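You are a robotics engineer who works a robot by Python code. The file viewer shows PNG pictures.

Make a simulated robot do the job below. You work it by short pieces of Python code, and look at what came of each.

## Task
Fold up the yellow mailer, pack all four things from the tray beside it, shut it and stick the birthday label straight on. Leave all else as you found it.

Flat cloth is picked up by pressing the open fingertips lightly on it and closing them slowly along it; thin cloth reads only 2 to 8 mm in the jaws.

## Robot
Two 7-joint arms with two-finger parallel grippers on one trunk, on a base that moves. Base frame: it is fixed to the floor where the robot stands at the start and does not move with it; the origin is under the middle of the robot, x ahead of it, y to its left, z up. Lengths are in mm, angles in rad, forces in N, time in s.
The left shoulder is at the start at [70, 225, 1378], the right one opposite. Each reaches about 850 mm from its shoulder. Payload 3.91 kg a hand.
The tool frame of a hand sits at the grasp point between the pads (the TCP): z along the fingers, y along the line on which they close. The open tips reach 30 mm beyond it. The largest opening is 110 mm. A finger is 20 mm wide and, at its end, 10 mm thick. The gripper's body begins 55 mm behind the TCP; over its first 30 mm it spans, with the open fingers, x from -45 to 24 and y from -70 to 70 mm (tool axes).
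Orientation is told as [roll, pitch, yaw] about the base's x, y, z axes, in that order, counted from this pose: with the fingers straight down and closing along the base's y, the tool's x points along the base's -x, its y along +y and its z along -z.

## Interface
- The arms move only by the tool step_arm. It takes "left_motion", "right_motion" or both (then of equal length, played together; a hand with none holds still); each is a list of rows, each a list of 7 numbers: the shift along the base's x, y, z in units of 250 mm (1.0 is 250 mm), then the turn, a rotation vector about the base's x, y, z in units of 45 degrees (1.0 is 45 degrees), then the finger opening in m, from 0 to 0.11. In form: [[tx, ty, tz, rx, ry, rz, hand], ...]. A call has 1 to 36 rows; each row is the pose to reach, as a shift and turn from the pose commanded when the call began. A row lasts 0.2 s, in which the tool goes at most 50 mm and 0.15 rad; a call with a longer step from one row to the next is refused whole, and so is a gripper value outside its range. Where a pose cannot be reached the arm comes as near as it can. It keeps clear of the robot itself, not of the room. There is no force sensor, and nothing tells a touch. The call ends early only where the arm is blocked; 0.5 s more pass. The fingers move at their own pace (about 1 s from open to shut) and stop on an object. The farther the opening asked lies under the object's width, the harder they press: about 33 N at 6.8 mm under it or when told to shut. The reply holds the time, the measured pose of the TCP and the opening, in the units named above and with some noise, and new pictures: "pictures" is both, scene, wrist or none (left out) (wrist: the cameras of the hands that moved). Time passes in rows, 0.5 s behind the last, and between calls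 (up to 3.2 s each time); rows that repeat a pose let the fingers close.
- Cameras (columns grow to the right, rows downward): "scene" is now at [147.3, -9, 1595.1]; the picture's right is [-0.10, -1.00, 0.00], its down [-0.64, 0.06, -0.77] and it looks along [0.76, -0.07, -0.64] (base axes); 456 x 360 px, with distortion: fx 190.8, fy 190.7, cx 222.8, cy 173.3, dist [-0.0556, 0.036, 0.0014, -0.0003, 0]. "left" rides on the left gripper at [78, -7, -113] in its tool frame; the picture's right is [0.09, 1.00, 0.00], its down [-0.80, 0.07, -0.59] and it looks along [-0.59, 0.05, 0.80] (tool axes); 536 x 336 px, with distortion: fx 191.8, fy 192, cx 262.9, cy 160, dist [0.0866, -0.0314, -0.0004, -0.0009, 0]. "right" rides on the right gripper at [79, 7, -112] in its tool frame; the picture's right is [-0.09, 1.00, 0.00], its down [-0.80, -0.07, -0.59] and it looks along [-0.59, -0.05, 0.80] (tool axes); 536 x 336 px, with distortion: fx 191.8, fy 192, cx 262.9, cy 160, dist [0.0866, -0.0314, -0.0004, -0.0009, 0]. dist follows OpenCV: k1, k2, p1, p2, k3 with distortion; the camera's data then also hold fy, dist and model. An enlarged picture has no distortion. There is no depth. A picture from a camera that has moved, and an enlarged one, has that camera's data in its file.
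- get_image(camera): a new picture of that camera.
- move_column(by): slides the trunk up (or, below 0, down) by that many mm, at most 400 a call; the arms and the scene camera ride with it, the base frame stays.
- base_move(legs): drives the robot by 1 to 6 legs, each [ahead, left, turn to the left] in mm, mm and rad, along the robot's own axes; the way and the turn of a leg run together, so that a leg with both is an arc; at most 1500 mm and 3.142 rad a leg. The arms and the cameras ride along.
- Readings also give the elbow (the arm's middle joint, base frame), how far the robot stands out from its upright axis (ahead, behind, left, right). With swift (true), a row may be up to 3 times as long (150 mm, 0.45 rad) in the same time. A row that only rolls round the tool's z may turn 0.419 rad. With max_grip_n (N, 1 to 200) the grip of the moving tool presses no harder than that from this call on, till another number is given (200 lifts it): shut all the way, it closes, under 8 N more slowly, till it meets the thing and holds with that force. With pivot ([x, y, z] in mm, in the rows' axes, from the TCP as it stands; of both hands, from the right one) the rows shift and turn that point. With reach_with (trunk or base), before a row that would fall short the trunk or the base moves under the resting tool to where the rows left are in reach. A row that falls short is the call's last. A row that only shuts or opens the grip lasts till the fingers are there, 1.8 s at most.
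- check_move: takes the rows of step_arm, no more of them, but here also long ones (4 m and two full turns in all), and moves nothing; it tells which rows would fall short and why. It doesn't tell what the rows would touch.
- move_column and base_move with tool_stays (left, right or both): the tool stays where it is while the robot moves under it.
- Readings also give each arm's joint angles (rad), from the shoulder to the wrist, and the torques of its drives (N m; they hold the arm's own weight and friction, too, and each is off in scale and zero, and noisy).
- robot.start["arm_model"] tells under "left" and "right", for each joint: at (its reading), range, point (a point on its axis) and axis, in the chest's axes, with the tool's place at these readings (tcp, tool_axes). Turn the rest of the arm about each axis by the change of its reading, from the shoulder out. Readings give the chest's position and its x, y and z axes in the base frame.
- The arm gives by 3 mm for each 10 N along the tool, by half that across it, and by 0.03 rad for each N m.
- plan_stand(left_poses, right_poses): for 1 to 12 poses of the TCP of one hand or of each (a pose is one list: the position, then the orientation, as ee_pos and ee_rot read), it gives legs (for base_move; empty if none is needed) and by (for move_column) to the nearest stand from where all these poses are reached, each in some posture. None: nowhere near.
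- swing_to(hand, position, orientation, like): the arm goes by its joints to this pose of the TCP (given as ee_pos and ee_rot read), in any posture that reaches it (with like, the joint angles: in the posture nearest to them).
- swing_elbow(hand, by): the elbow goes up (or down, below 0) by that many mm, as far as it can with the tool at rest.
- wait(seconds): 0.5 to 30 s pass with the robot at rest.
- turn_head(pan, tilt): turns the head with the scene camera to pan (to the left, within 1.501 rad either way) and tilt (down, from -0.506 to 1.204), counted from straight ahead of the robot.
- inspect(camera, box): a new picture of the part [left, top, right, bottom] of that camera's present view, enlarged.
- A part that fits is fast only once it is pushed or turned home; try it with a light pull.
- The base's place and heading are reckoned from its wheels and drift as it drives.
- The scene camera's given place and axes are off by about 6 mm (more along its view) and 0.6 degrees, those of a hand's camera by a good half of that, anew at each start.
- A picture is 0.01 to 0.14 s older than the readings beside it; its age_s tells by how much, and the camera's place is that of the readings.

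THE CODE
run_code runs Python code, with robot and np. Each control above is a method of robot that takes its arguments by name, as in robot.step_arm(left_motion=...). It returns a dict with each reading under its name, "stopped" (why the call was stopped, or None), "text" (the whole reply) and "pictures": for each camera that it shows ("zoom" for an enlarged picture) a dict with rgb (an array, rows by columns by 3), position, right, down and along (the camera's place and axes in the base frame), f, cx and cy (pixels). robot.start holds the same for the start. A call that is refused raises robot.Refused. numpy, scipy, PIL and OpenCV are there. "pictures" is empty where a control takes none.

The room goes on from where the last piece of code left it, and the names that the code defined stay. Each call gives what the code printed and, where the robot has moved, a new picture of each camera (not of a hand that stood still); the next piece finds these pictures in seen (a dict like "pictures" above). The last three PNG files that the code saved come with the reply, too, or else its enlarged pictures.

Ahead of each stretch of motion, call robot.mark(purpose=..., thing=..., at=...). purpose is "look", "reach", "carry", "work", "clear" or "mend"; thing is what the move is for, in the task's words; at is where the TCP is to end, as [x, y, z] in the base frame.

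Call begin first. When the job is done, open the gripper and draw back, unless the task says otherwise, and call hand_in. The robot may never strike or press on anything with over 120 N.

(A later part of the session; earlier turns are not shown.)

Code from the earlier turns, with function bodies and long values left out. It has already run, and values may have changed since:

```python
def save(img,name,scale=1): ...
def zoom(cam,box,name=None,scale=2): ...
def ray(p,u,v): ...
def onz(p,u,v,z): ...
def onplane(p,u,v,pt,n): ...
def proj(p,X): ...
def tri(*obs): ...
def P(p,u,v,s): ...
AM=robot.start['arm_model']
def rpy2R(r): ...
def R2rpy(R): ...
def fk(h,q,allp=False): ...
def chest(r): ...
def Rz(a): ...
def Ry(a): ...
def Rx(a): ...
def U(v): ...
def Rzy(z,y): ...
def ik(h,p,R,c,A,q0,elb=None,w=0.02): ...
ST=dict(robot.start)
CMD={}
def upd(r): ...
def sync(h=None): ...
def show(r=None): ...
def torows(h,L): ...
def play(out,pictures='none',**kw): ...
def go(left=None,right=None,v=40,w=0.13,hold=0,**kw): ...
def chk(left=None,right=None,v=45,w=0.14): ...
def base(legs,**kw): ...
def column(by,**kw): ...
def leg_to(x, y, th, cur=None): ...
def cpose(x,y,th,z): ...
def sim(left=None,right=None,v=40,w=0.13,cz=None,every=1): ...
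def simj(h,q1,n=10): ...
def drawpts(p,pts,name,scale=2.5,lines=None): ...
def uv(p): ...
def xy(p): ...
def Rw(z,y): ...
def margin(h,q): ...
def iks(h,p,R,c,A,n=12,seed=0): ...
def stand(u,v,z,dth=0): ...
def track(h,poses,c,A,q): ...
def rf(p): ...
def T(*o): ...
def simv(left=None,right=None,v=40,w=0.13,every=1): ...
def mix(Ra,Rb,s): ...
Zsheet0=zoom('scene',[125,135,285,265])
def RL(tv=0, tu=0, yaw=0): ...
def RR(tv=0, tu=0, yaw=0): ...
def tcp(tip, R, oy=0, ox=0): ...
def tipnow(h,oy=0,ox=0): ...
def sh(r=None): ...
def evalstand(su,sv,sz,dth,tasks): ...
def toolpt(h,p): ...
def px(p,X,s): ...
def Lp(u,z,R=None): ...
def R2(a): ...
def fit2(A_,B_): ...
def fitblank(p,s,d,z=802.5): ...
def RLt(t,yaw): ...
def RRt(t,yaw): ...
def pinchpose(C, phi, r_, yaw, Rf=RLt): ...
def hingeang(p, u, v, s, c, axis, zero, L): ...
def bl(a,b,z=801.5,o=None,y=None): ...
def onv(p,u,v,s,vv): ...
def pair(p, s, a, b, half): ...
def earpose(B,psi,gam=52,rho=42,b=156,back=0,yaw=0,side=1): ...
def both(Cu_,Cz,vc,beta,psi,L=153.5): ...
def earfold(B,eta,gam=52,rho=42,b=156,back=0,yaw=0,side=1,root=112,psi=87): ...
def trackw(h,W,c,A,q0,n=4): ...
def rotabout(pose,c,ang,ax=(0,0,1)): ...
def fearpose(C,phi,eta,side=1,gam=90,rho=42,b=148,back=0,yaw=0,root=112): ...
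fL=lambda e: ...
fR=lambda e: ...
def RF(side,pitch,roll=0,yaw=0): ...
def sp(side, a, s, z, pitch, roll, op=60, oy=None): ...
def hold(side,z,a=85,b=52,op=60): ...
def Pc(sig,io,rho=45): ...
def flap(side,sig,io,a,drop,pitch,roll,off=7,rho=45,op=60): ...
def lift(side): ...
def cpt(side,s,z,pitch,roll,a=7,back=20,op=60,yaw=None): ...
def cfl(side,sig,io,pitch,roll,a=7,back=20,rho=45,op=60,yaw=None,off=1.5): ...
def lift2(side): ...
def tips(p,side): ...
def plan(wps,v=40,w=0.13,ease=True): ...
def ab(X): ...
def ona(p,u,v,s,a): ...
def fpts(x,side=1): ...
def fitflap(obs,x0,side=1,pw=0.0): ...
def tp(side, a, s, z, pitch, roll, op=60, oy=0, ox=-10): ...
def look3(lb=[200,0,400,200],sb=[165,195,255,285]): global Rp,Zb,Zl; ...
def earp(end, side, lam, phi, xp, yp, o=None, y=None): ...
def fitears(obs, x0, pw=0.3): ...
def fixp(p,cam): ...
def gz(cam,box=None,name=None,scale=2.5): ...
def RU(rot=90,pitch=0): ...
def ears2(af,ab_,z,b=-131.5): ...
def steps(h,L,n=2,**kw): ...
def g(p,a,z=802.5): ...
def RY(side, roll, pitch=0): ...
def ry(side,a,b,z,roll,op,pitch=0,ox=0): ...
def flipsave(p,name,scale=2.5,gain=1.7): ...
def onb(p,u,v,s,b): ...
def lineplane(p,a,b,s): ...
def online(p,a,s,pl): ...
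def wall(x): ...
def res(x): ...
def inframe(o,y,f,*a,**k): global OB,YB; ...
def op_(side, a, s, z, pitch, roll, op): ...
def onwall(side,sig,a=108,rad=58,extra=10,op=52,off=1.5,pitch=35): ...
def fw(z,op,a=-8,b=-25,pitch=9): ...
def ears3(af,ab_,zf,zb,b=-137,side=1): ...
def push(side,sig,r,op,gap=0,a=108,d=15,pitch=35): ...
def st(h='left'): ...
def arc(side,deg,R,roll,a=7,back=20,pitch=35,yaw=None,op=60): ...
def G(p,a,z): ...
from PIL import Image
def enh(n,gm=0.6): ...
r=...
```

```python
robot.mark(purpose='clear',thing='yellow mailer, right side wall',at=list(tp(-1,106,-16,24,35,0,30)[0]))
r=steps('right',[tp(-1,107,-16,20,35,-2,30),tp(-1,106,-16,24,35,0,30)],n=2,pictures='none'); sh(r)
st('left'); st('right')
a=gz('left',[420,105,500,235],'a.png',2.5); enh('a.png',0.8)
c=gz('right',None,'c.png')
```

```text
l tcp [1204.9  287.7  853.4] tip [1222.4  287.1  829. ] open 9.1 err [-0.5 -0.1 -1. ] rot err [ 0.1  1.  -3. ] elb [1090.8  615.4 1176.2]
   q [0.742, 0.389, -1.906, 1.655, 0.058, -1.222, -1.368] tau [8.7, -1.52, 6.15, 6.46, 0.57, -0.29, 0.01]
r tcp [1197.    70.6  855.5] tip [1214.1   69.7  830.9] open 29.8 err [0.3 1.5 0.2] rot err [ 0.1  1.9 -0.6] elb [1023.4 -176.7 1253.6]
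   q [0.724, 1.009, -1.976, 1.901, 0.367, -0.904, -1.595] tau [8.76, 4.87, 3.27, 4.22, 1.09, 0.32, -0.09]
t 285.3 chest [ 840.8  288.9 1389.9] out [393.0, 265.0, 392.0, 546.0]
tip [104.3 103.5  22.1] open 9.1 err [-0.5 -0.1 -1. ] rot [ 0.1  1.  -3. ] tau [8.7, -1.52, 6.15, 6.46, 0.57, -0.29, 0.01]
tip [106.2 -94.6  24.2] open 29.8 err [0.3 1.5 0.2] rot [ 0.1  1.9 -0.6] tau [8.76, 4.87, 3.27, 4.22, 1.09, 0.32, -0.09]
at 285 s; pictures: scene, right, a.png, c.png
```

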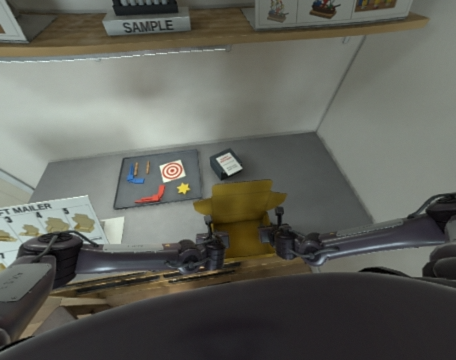

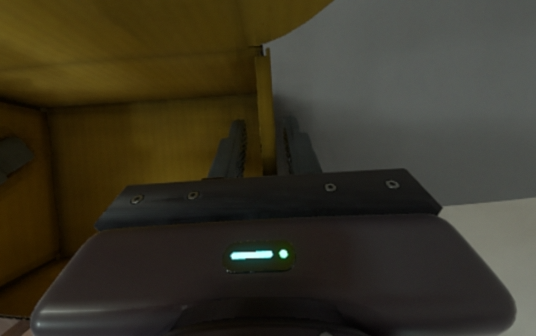

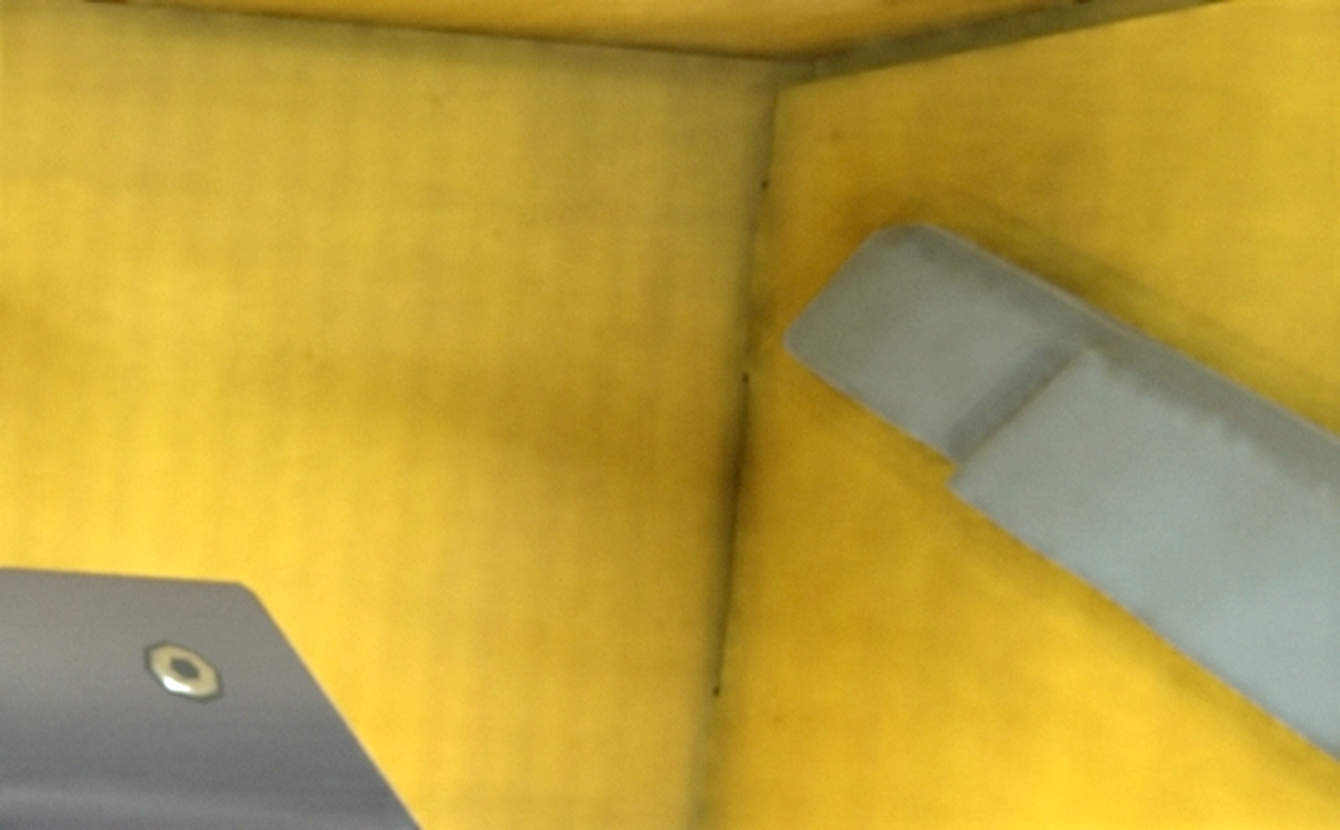

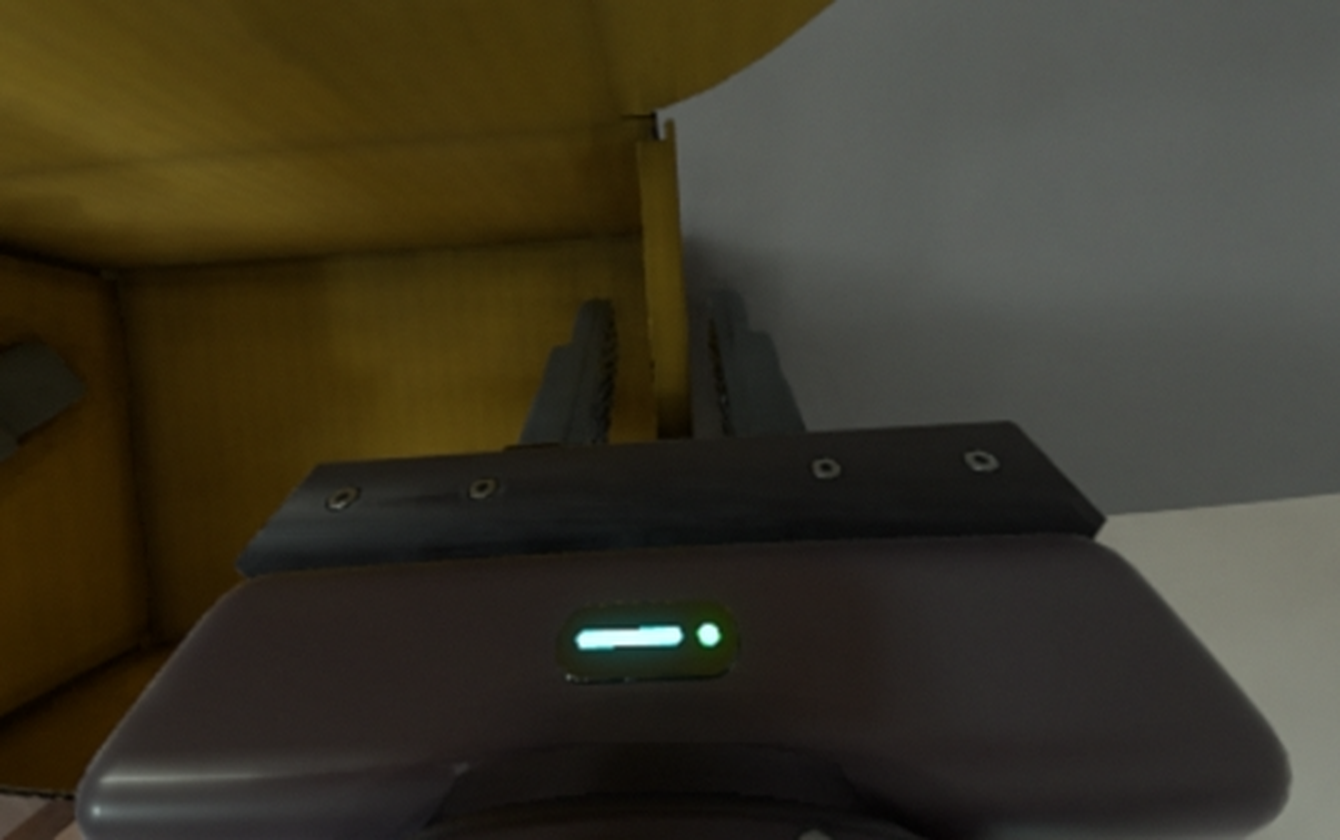

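```python
print(type(Zsheet0), Zsheet0.keys() if isinstance(Zsheet0,dict) else None)
save(Zsheet0['rgb'],'a.png',2.5)
Ztray=gz('scene',[110,145,205,212],'b.png',3)
Zlab=gz('scene',[200,140,260,188],'c.png',3)
```

```text
<class 'dict'> dict_keys(['position', 'right', 'down', 'along', 'f', 'cx', 'cy', 'age_s', 'rgb'])
at 285 s; pictures: a.png, b.png, c.png
```

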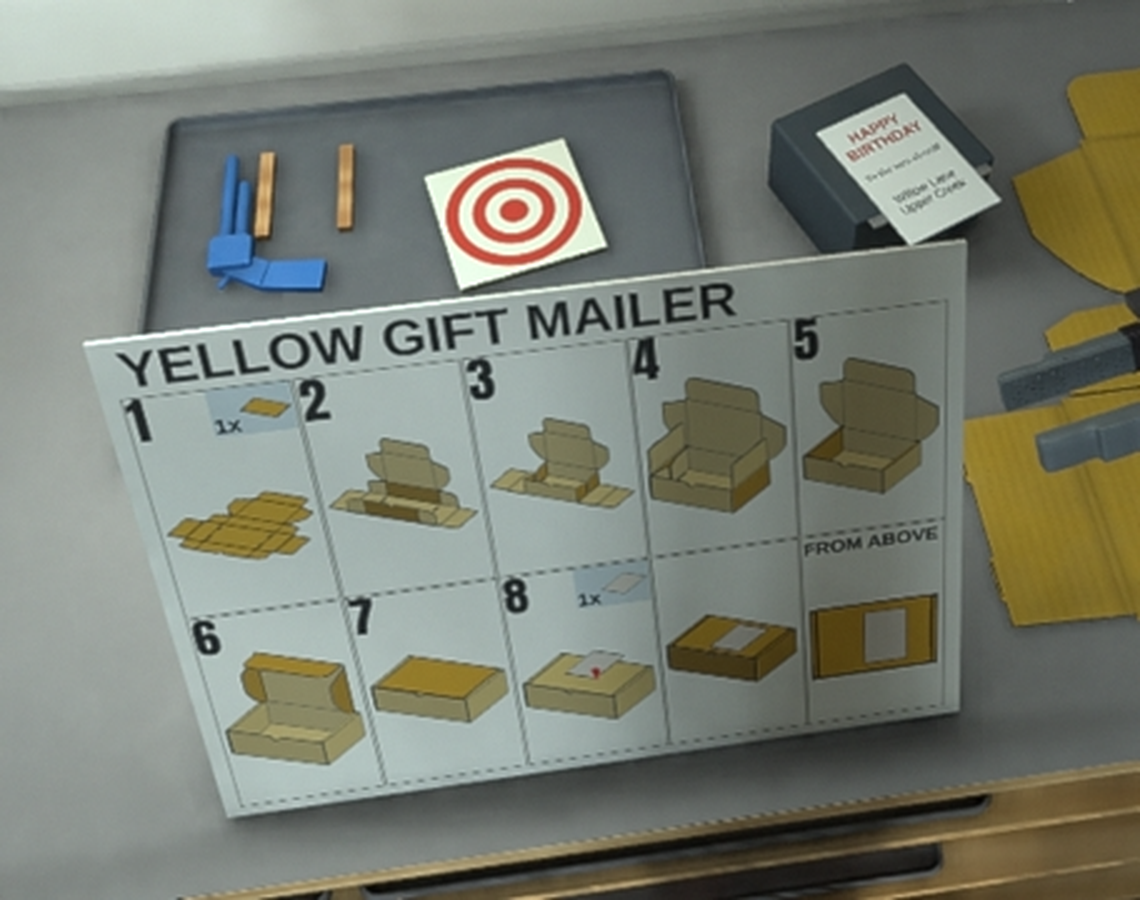

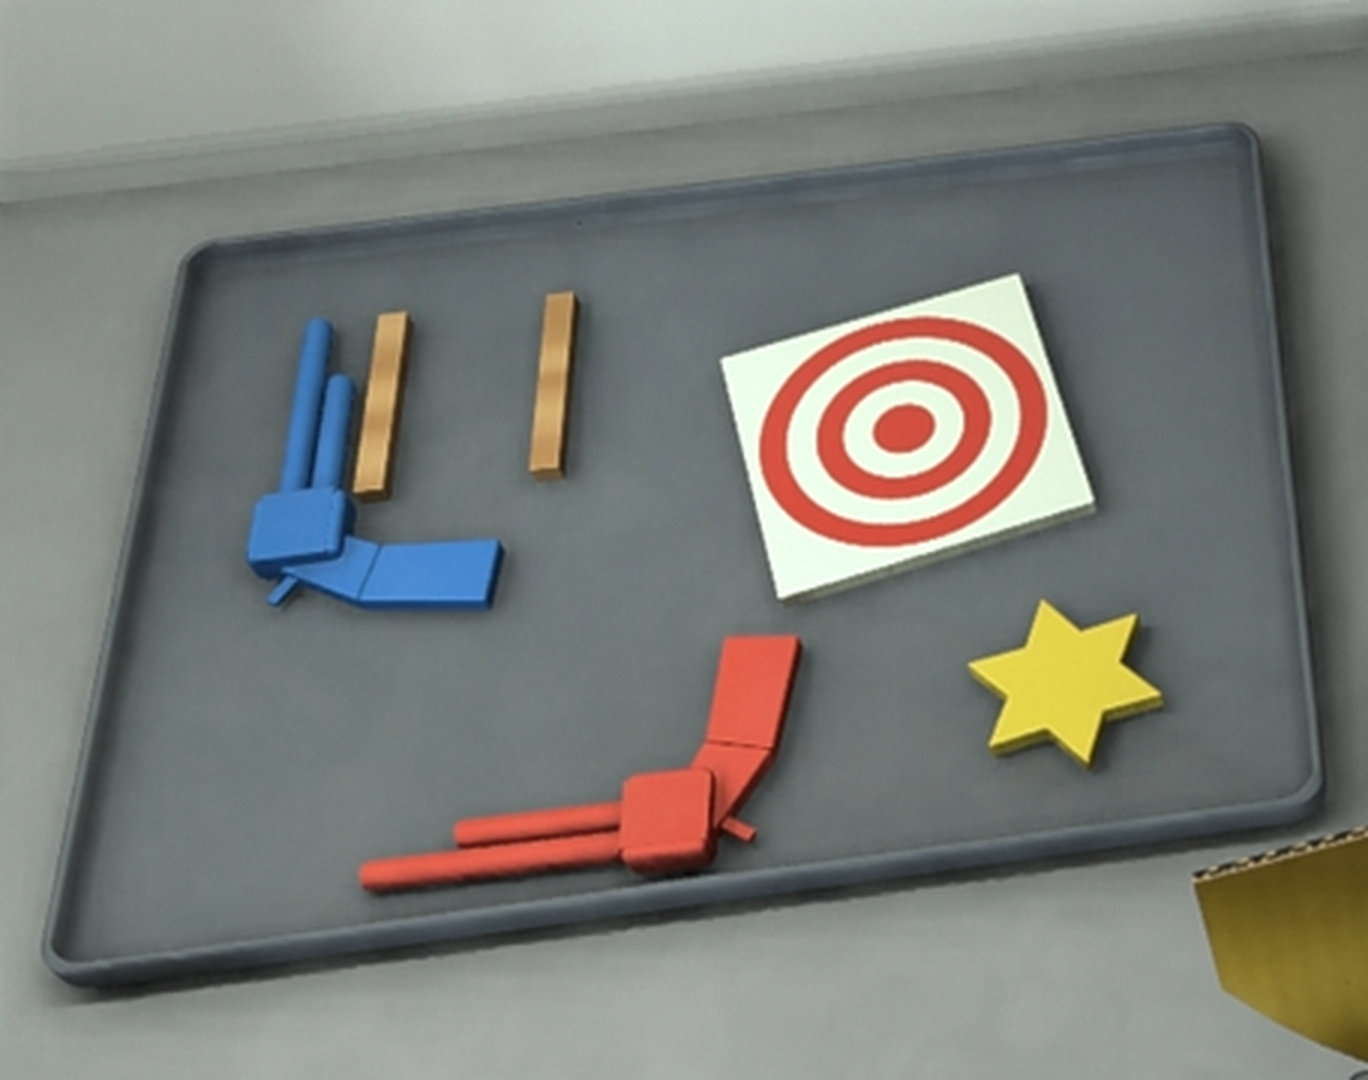

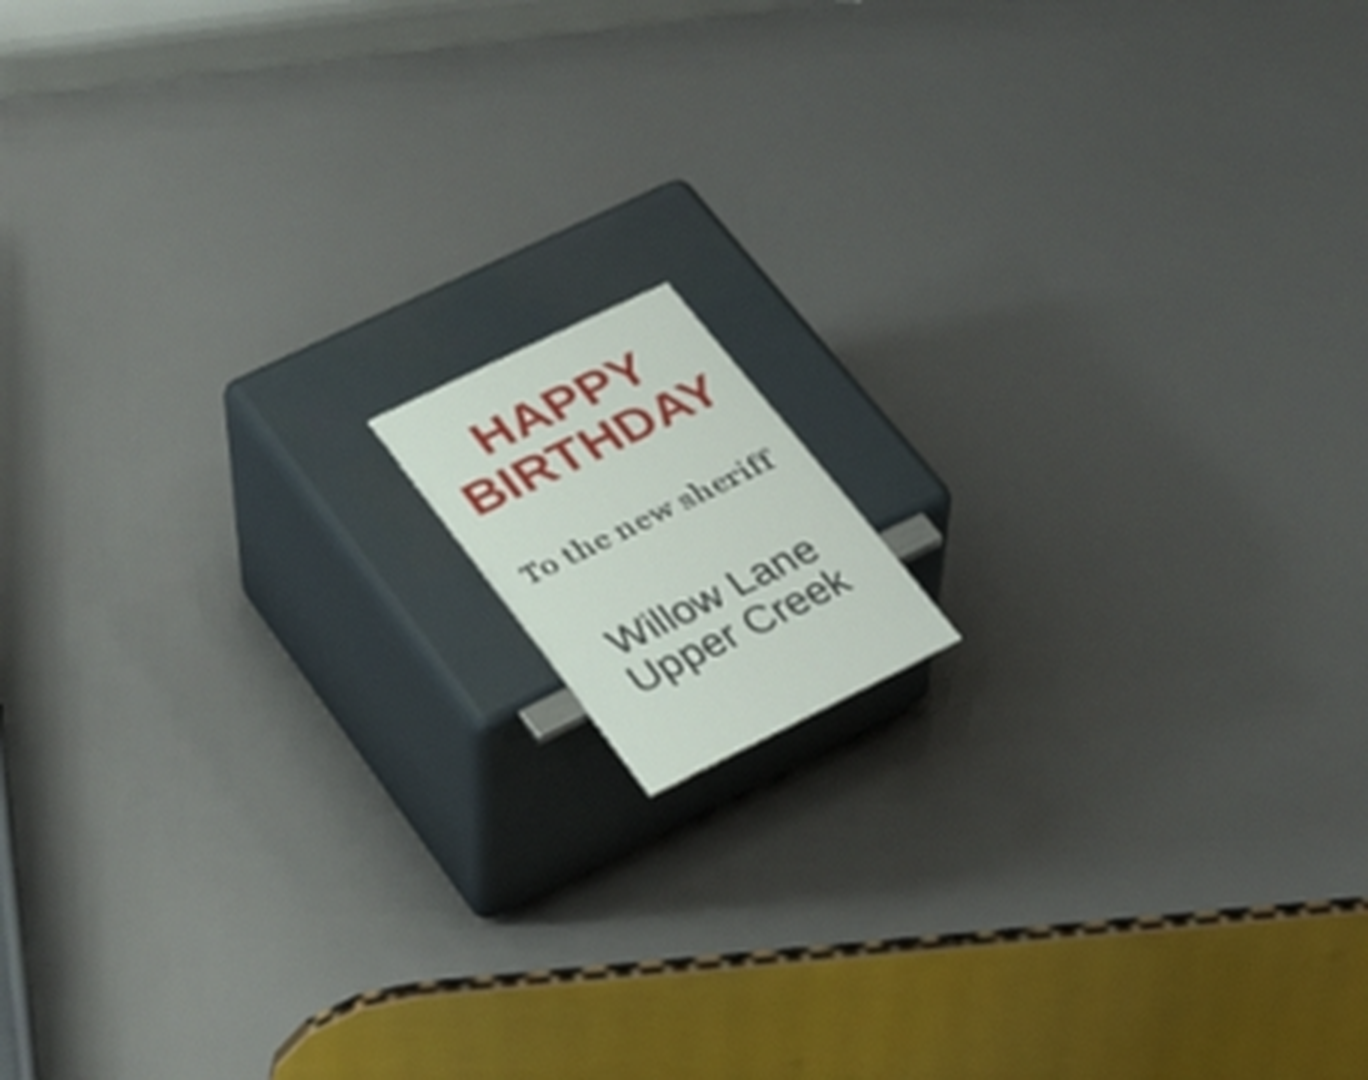

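```python
def g3(p,a,z,s=3): return uv(onz(*P(p,*a,s),z))
cardpx=[(720,358),(1019,274),(1095,503),(778,596)]
for z in (808,812,818,824):
    C=np.array([g3(Ztray,a,z) for a in cardpx]); print(z,C[:,:2].round(0).tolist(),np.round([np.linalg.norm(C[i]-C[(i+1)%4]) for i in range(4)],1))
print('cam',uv(Ztray['position']))
tr=[(190,245),(1250,125),(1320,800),(50,965)]
print([g3(Ztray,a,812).round(0).tolist() for a in tr])
print('bars',[g3(Ztray,a,812).round(0).tolist() for a in [(392,314),(371,489),(561,294),(546,469)]])
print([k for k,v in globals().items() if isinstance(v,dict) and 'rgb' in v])
Zc=gz('scene',[155,155,195,200],'b.png',3)
```

```text
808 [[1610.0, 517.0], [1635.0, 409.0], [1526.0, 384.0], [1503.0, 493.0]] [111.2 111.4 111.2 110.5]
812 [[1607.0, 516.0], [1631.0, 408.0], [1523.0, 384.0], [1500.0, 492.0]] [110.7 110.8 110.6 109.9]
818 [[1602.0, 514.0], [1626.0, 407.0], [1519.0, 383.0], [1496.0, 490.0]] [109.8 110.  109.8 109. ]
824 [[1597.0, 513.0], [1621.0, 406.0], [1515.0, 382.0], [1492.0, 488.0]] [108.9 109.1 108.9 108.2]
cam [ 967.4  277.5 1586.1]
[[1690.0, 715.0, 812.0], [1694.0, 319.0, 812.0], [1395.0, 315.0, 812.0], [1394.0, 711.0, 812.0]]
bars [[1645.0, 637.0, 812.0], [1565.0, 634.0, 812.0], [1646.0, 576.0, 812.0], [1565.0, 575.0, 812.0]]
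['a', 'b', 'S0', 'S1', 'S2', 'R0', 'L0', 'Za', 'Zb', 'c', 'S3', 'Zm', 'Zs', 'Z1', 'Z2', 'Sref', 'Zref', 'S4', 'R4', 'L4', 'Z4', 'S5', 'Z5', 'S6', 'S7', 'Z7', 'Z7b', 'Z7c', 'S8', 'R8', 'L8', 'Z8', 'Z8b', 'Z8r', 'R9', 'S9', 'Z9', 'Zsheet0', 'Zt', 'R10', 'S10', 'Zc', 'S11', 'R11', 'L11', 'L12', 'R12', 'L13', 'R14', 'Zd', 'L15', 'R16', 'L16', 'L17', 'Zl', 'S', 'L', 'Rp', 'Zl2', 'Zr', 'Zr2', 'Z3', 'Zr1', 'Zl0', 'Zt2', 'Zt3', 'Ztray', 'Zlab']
at 285 s; pictures: b.png
```

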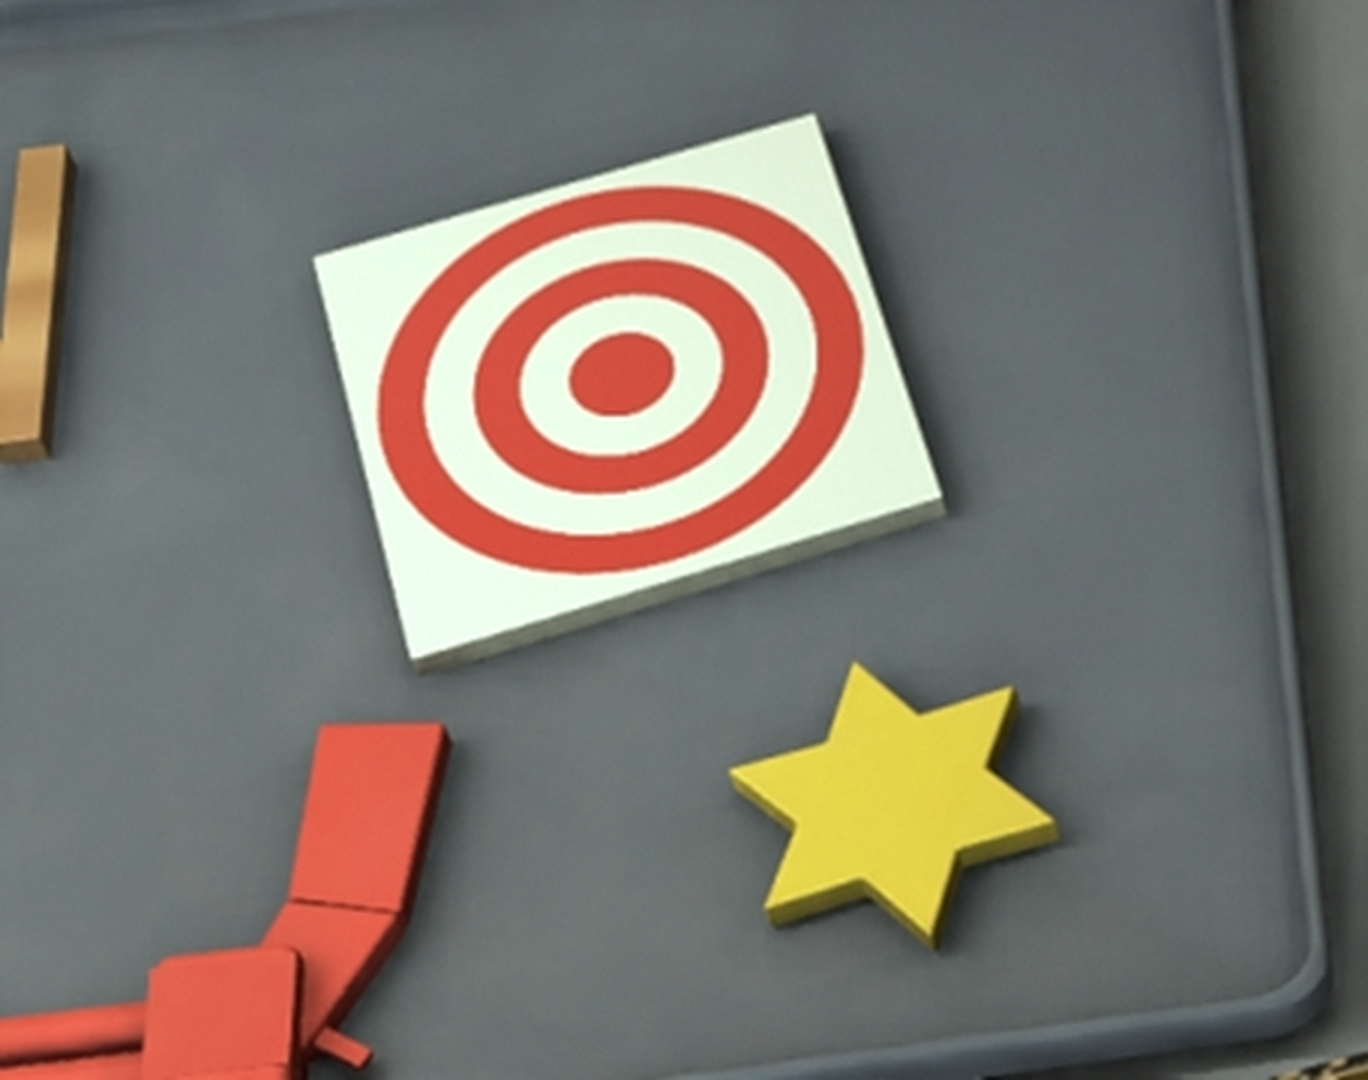

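```python
print({k:robot.start[k] for k in robot.start if 'opening' in k})
q=np.array(ST['left_joint angles']); a_,T_,pts=fk('left',q,True)
print(np.round(pts,0),np.round(a_,0)); print(AM['left']['range'])
print([round(np.linalg.norm(pts[i]-pts[i+1])) for i in range(len(pts)-1)],np.linalg.norm(pts[5]-a_))
print(ST['text'][:1500])
Zlid=gz('scene',[185,170,295,256],'a.png',3)
Rl=gz('right',None,'b.png'); Ll=gz('left',None,'c.png')
```

```text
{'left_opening': 110.1, 'right_opening': 109.9}
[[  63.  155.    0.]
 [  63.  225.    0.]
 [ 120.  259.  -61.]
 [ 252.  322. -213.]
 [ 250.   70. -349.]
 [ 249.    2. -379.]
 [ 282.   -0. -423.]] [ 361.   -4. -532.]
[[-1.15192, 2.96706], [-0.40143, 2.56563], [-2.56563, 2.56563], [0.03491, 2.51327], [-1.46608, 1.46608], [-2.00713, 2.00713], [-3.00197, 3.00197]]
[70, 90, 211, 286, 75, 55] 190.0085284683697
t: 285.3
left_ee_pos: [1226.8, 172.1, 853.4]
left_ee_rot: [-0.012, 0.62, 2.991]
left_opening: 9.1
left_joint angles: [0.742, 0.389, -1.906, 1.655, 0.058, -1.222, -1.368]
left_joint torques: [8.7, -1.52, 6.15, 6.46, 0.57, -0.29, 0.01]
left_elbow: [1144.3, 509.2, 1176.2]
right_ee_pos: [1198.3, -43.3, 855.5]
right_ee_rot: [0.0, 0.609, 2.999]
right_opening: 29.8
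right_joint angles: [0.724, 1.009, -1.976, 1.901, 0.367, -0.904, -1.595]
right_joint torques: [8.76, 4.87, 3.27, 4.22, 1.09, 0.32, -0.09]
right_elbow: [1002.0, -273.0, 1253.6]
right joints allow a turn about the tool's z of: [6.109, -1.92]
trunk travel left (down, up): [-885.0, 55.0]
robot x, y, heading: [861.7, 211.8, -0.083]
stands out: [393.0, 265.0, 392.0, 546.0]
chest position: [864.4, 207.8, 1389.9]
chest axes: [[0.9962, -0.0875, -0.0028], [0.0875, 0.9962, 0.001], [0.0027, -0.0012, 1.0]]
head pan, tilt: [-0.15, 0.949]
at 285 s; pictures: a.png, b.png, c.png
```

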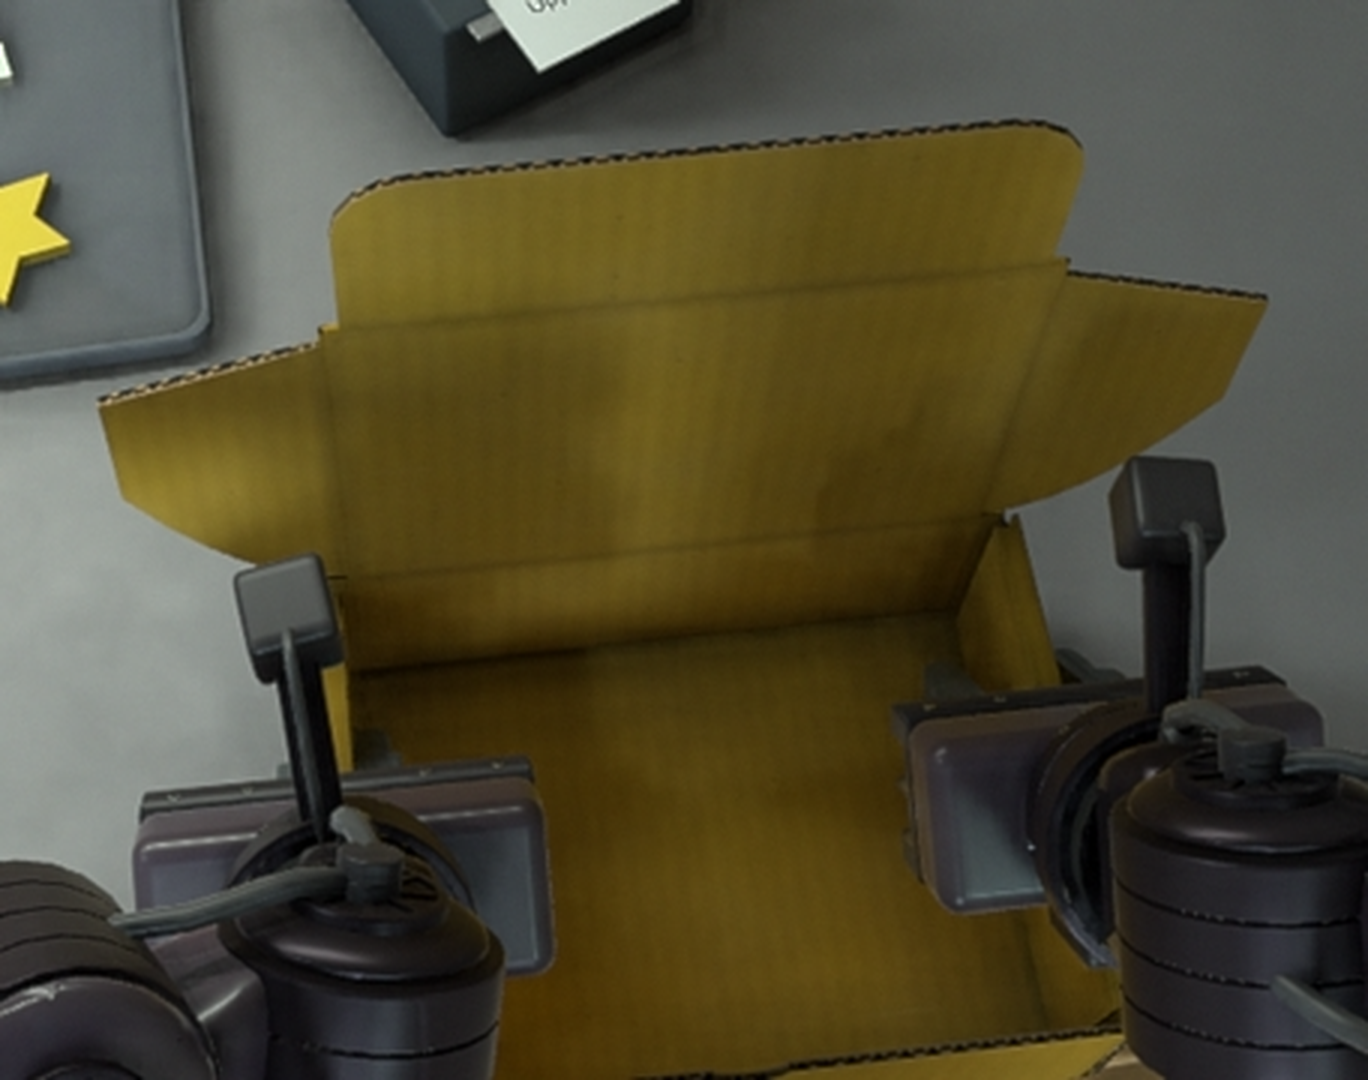

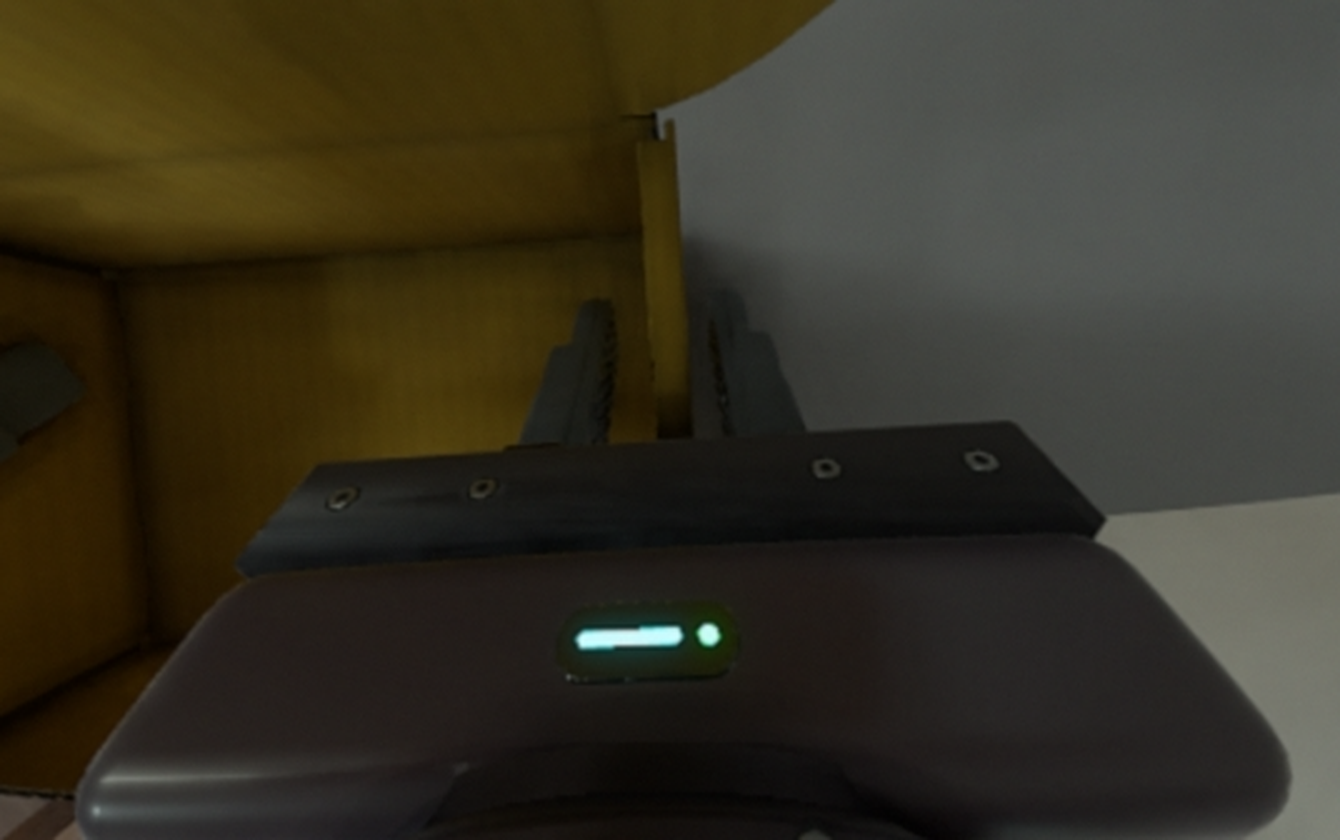

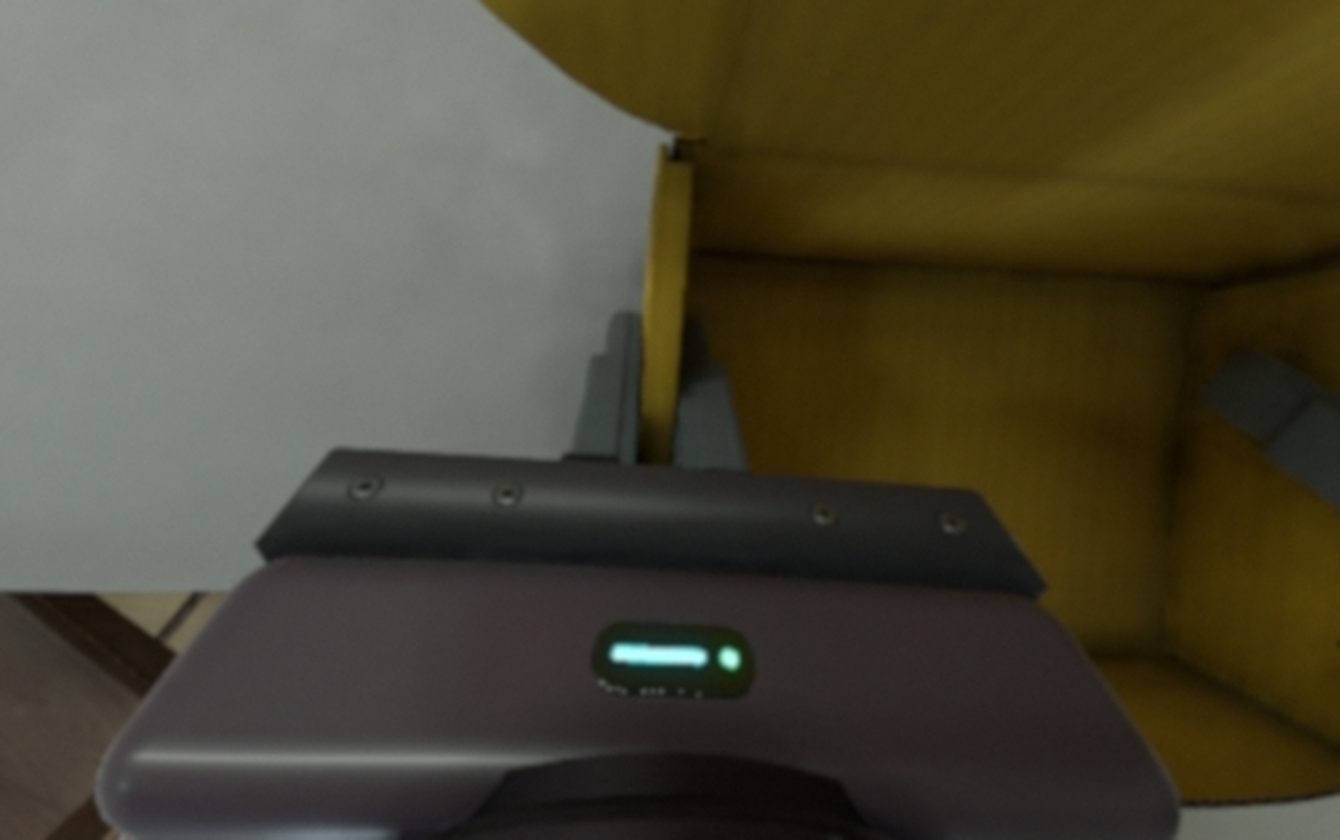

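```python
def onlid(p,pt,alpha,s=3,ah=155,zh=74):
    o,d=ray(*P(p,*pt,s)); o=np.array(o); 
    al=np.radians(alpha); H0=xy(bl(ah,0,801+zh)); ea=xy(bl(1,0,0))-xy(bl(0,0,0)); eb=xy(bl(0,1,0))-xy(bl(0,0,0))
    es=-np.cos(al)*ea+np.sin(al)*np.array([0,0,1.]); n=np.cross(es,eb)
    X=o+d*((H0-o)@n)/(d@n); return np.round([(X-H0)@es,(X-H0)@eb],1)
pts_={'hingeL':(345,577),'hingeR':(985,514),'creaseL':(322,328),'creaseR':(1066,260),'tuckbL':(338,327),'tuckbR':(1055,260),'wtopL':(316,345),'wtopR':(1070,273),'wcornL':(99,405),'wcornR':(1268,298),'wlowL':(123,498),'wlowR':(1222,402),'wmidL':(200,547),'wmidR':(1120,467),'wmid2R':(1060,495),'wbotR':(1005,511),'topmid':(700,152),'tsideL':(331,228),'tsideR':(1082,158),'ttopL':(400,182),'ttopR':(1020,125),'wcreaseL':(325,420),'wcreaseR':(1035,350)}
for al in (95,98):
    print(al,{k:onlid(Zlid,v,al).tolist() for k,v in pts_.items()})
# hand cams
for p,n,L in ((Rl,'R',{'hinge slit':(622,117),'crease1':(575,20),'crease2':(600,100),'w1':(670,106),'w2':(740,72),'w3':(830,2)}),(Ll,'L',{'hinge slit':(708,142),'crease1':(748,15),'crease2':(708,120),'w1':(675,134),'w2':(580,82),'w3':(483,2)})):
    print(n,{k:onlid(p,v,96,2.5).tolist() for k,v in L.items()})
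print(ab(g(Rl,(640,142),875)),ab(g(Rl,(676,142),875)),ab(g(Ll,(692,163),875)),ab(g(Ll,(657,163),875)))
```

```text
95 {'hingeL': [4.5, 98.1], 'hingeR': [7.7, -108.9], 'creaseL': [147.1, 97.3], 'creaseR': [149.4, -108.8], 'tuckbL': [146.9, 92.9], 'tuckbR': [149.9, -105.6], 'wtopL': [139.0, 99.4], 'wtopR': [142.8, -111.2], 'wcornL': [118.1, 161.5], 'wcornR': [121.3, -173.2], 'wlowL': [65.9, 161.1], 'wlowR': [65.1, -173.2], 'wmidL': [32.3, 141.5], 'wmidR': [30.5, -148.6], 'wmid2R': [15.8, -132.0], 'wbotR': [8.5, -115.3], 'topmid': [212.1, -2.4], 'tsideL': [192.7, 92.4], 'tsideR': [196.1, -104.2], 'ttopL': [209.8, 74.0], 'ttopR': [212.5, -84.9], 'wcreaseL': [99.7, 99.1], 'wcreaseR': [104.2, -108.1]}
98 {'hingeL': [4.1, 98.1], 'hingeR': [7.0, -109.1], 'creaseL': [136.6, 97.5], 'creaseR': [138.8, -112.8], 'tuckbL': [136.4, 93.1], 'tuckbR': [139.2, -109.5], 'wtopL': [128.9, 99.7], 'wtopR': [132.5, -115.0], 'wcornL': [109.2, 162.7], 'wcornR': [112.2, -177.5], 'wlowL': [60.6, 161.8], 'wlowR': [59.8, -175.5], 'wmidL': [29.5, 141.8], 'wmidR': [27.9, -149.6], 'wmid2R': [14.4, -132.5], 'wbotR': [7.8, -115.6], 'topmid': [198.7, -5.0], 'tsideL': [180.0, 92.5], 'tsideR': [183.3, -109.3], 'ttopL': [196.5, 73.7], 'ttopR': [199.1, -89.9], 'wcreaseL': [92.0, 99.3], 'wcreaseR': [96.2, -110.9]}
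R {'hinge slit': [2.6, -105.5], 'crease1': [28.5, -100.6], 'crease2': [8.6, -101.4], 'w1': [4.5, -116.7], 'w2': [12.3, -131.5], 'w3': [26.0, -145.7]}
L {'hinge slit': [-1.3, 97.8], 'crease1': [32.7, 96.4], 'crease2': [6.3, 99.0], 'w1': [0.5, 105.9], 'w2': [13.7, 126.8], 'w3': [29.4, 141.5]}
[ 150.7 -109.1   74. ] [ 149.9 -117.6   74. ] [149.1 101.4  74. ] [148.3 109.7  74. ]
at 285 s; pictures: none, as the robot has not moved
```

```python
def tipc(p,pitch,yaw,roll=0,op=60,oy=0,ox=-10):
    R=RF(1,pitch,roll,yaw); return (xy(p)-R@np.array([ox,oy,30.]),R,op/1000)
def segd(a,b,p):
    t=np.clip((p-a)@(b-a)/((b-a)@(b-a)),0,1); return np.linalg.norm(a+t*(b-a)-p)
SHC=xy([1320,650,1060])
poses={'card':tipc([1562,452,804],20,0.22),'star':tipc([1450,396,804],22,0.0),'red':tipc([1455,497,806],24,0),'blue':tipc([1517,603,806],24,np.pi/2),'box':tipc([1230,184,805],20,0),'boxR':tipc([1235,130,812],24,0),'boxL':tipc([1205,235,812],15,0)}
for cz in (1260,1220,1180):
    c,A=stand(842,288,cz,0.008); print('chest',cz)
    for n,(p,R,o) in poses.items():
        for el in (None,):
            q,e,er,pts=ik('left',p,R,c,A,np.array(ST['left_joint angles']))
            print('  ',n,np.round(q,2).tolist(),'%.1f %.3f'%(e,er),'elb',uv(pts[3]).round(0),'wr',uv(pts[5]).round(0),'sheet d %.0f'%segd(pts[3],pts[5],SHC))
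Zsh=gz('scene',[0,180,140,290],'a.png',2.5)
```

```text
chest 1260
   card [1.05, 0.06, -0.68, 0.39, -0.66, -0.88, -1.9] 0.0 0.000 elb [1180.  521. 1127.] wr [1498.  438. 1014.] sheet d 163
   star [1.06, 0.41, -1.34, 1.2, -1.03, -0.65, -1.07] 0.0 0.000 elb [1159.  617. 1127.] wr [1377.  396. 1012.] sheet d 141
   red [1.12, 0.66, -1.47, 1.32, -0.91, -0.5, -1.14] 0.0 0.000 elb [1134.  684. 1155.] wr [1375.  497. 1011.] sheet d 88
   blue [1.0, 0.1, -0.45, 0.37, -0.05, -1.38, -1.37] 0.0 0.000 elb [1172.  537. 1114.] wr [1517.  523. 1011.] sheet d 119
   box [0.32, 0.04, -1.1, 1.63, -0.16, -1.58, -1.88] 0.0 0.000 elb [1015.  509.  979.] wr [1164.  184. 1015.] sheet d 346
   boxR [0.44, -0.08, -1.24, 1.48, -0.15, -1.56, -1.76] 0.0 0.000 elb [1045.  472.  995.] wr [1155.  130. 1017.] sheet d 334
   boxL [0.16, 0.13, -0.98, 1.82, -0.09, -1.65, -2.08] 0.0 0.000 elb [970. 537. 967.] wr [1158.  235. 1027.] sheet d 365
chest 1220
   card [1.11, 0.11, -0.76, 0.48, -0.87, -0.89, -1.67] 0.0 0.000 elb [1186.  536. 1101.] wr [1498.  438. 1014.] sheet d 150
   star [1.15, 0.43, -1.37, 1.27, -1.14, -0.61, -0.95] 0.0 0.000 elb [1168.  623. 1111.] wr [1377.  396. 1012.] sheet d 132
   red [1.19, 0.69, -1.46, 1.39, -1.01, -0.49, -1.06] 0.0 0.000 elb [1136.  692. 1134.] wr [1375.  497. 1011.] sheet d 84
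   blue [0.93, 0.14, -0.42, 0.61, 0.01, -1.54, -1.45] 0.0 0.000 elb [1161.  551. 1058.] wr [1517.  523. 1011.] sheet d 113
   box [0.32, 0.02, -1.08, 1.72, -0.08, -1.68, -1.99] 0.0 0.000 elb [1016.  503.  939.] wr [1164.  184. 1015.] sheet d 358
   boxR [0.44, -0.1, -1.2, 1.56, -0.09, -1.66, -1.85] 0.0 0.000 elb [1045.  468.  956.] wr [1155.  130. 1017.] sheet d 346
   boxL [0.19, 0.11, -0.99, 1.9, 0.03, -1.76, -2.18] 0.0 0.000 elb [978. 532. 928.] wr [1158.  235. 1027.] sheet d 369
chest 1180
   card [1.2, 0.14, -0.85, 0.52, -1.05, -0.84, -1.48] 0.0 0.000 elb [1194.  543. 1085.] wr [1498.  438. 1014.] sheet d 143
   star [1.25, 0.45, -1.4, 1.33, -1.23, -0.56, -0.85] 0.0 0.000 elb [1176.  628. 1097.] wr [1377.  396. 1012.] sheet d 124
   red [1.27, 0.71, -1.45, 1.45, -1.11, -0.46, -0.99] 0.0 0.000 elb [1139.  697. 1113.] wr [1375.  497. 1011.] sheet d 81
   blue [0.92, 0.17, -0.41, 0.74, 0.08, -1.65, -1.54] 0.0 0.000 elb [1158.  558. 1016.] wr [1517.  523. 1011.] sheet d 117
   box [0.35, -0.01, -1.07, 1.78, 0.0, -1.79, -2.08] 0.0 0.000 elb [1022.  496.  902.] wr [1164.  184. 1015.] sheet d 369
   boxR [0.45, -0.12, -1.17, 1.63, -0.04, -1.76, -1.93] 0.0 0.000 elb [1049.  460.  919.] wr [1155.  130. 1017.] sheet d 360
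   boxL [0.24, 0.09, -1.0, 1.96, 0.12, -1.88, -2.26] 0.0 0.000 elb [993. 525. 892.] wr [1158.  235. 1027.] sheet d 372
at 285 s; pictures: a.png
```

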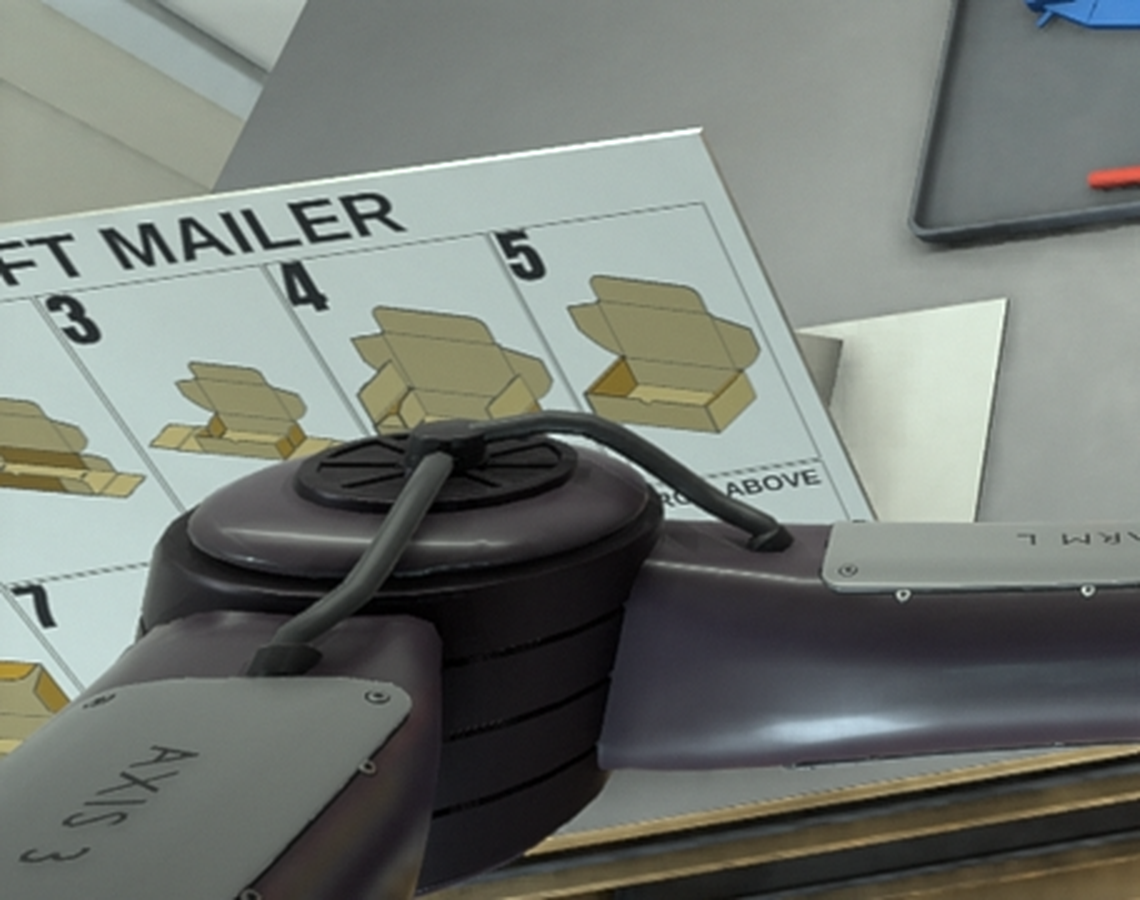

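```python
print(g(Zsh,(1007,298),803),g(Zsh,(700,129),1060))
opL,opR=CMD['left'][2],CMD['right'][2]
robot.mark(purpose='reach',thing='things on the tray',at=list(ST['left_ee_pos']))
r=column(-150,tool_stays='both'); sh(r); print(r['stopped'])
st('left'); st('right')
```

```text
[1350.7  658.2  803. ] [1313.9  662.8 1060. ]
l tcp [1204.9  287.5  853.4] tip [1222.3  286.8  829. ] open 9.1 err [0. 0. 0.] rot err [0. 0. 0.] elb [1047.7  649.8 1012.9]
   q [0.559, 0.529, -1.436, 2.082, -0.164, -1.522, -1.574] tau [7.74, -1.61, 6.55, 7.49, 0.49, -0.12, 0.04]
r tcp [1197.6   71.   856.3] tip [1214.8   70.2  831.7] open 29.8 err [0. 0. 0.] rot err [0. 0. 0.] elb [ 978.3 -219.7 1179.2]
   q [0.881, 1.333, -1.742, 2.374, -0.211, -1.054, -1.306] tau [7.7, 5.36, 4.03, 4.41, 0.98, 0.21, -0.13]
t 288.1 chest [ 840.1  288.7 1241.5] out [393.0, 265.0, 423.0, 581.0]
None
tip [104.2 103.3  22.1] open 9.1 err [0. 0. 0.] rot [0. 0. 0.] tau [7.74, -1.61, 6.55, 7.49, 0.49, -0.12, 0.04]
tip [106.8 -94.2  25. ] open 29.8 err [0. 0. 0.] rot [0. 0. 0.] tau [7.7, 5.36, 4.03, 4.41, 0.98, 0.21, -0.13]
at 288 s; pictures: scene
```

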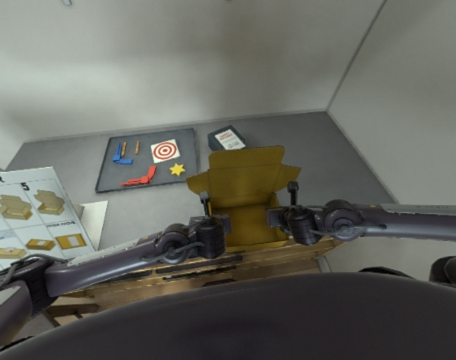

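```python
Ztray2=gz('scene',[100,128,200,200],'b.png',3)
Zlab2=gz('scene',[200,112,256,158],'c.png',3)
```

```text
at 288 s; pictures: b.png, c.png
```

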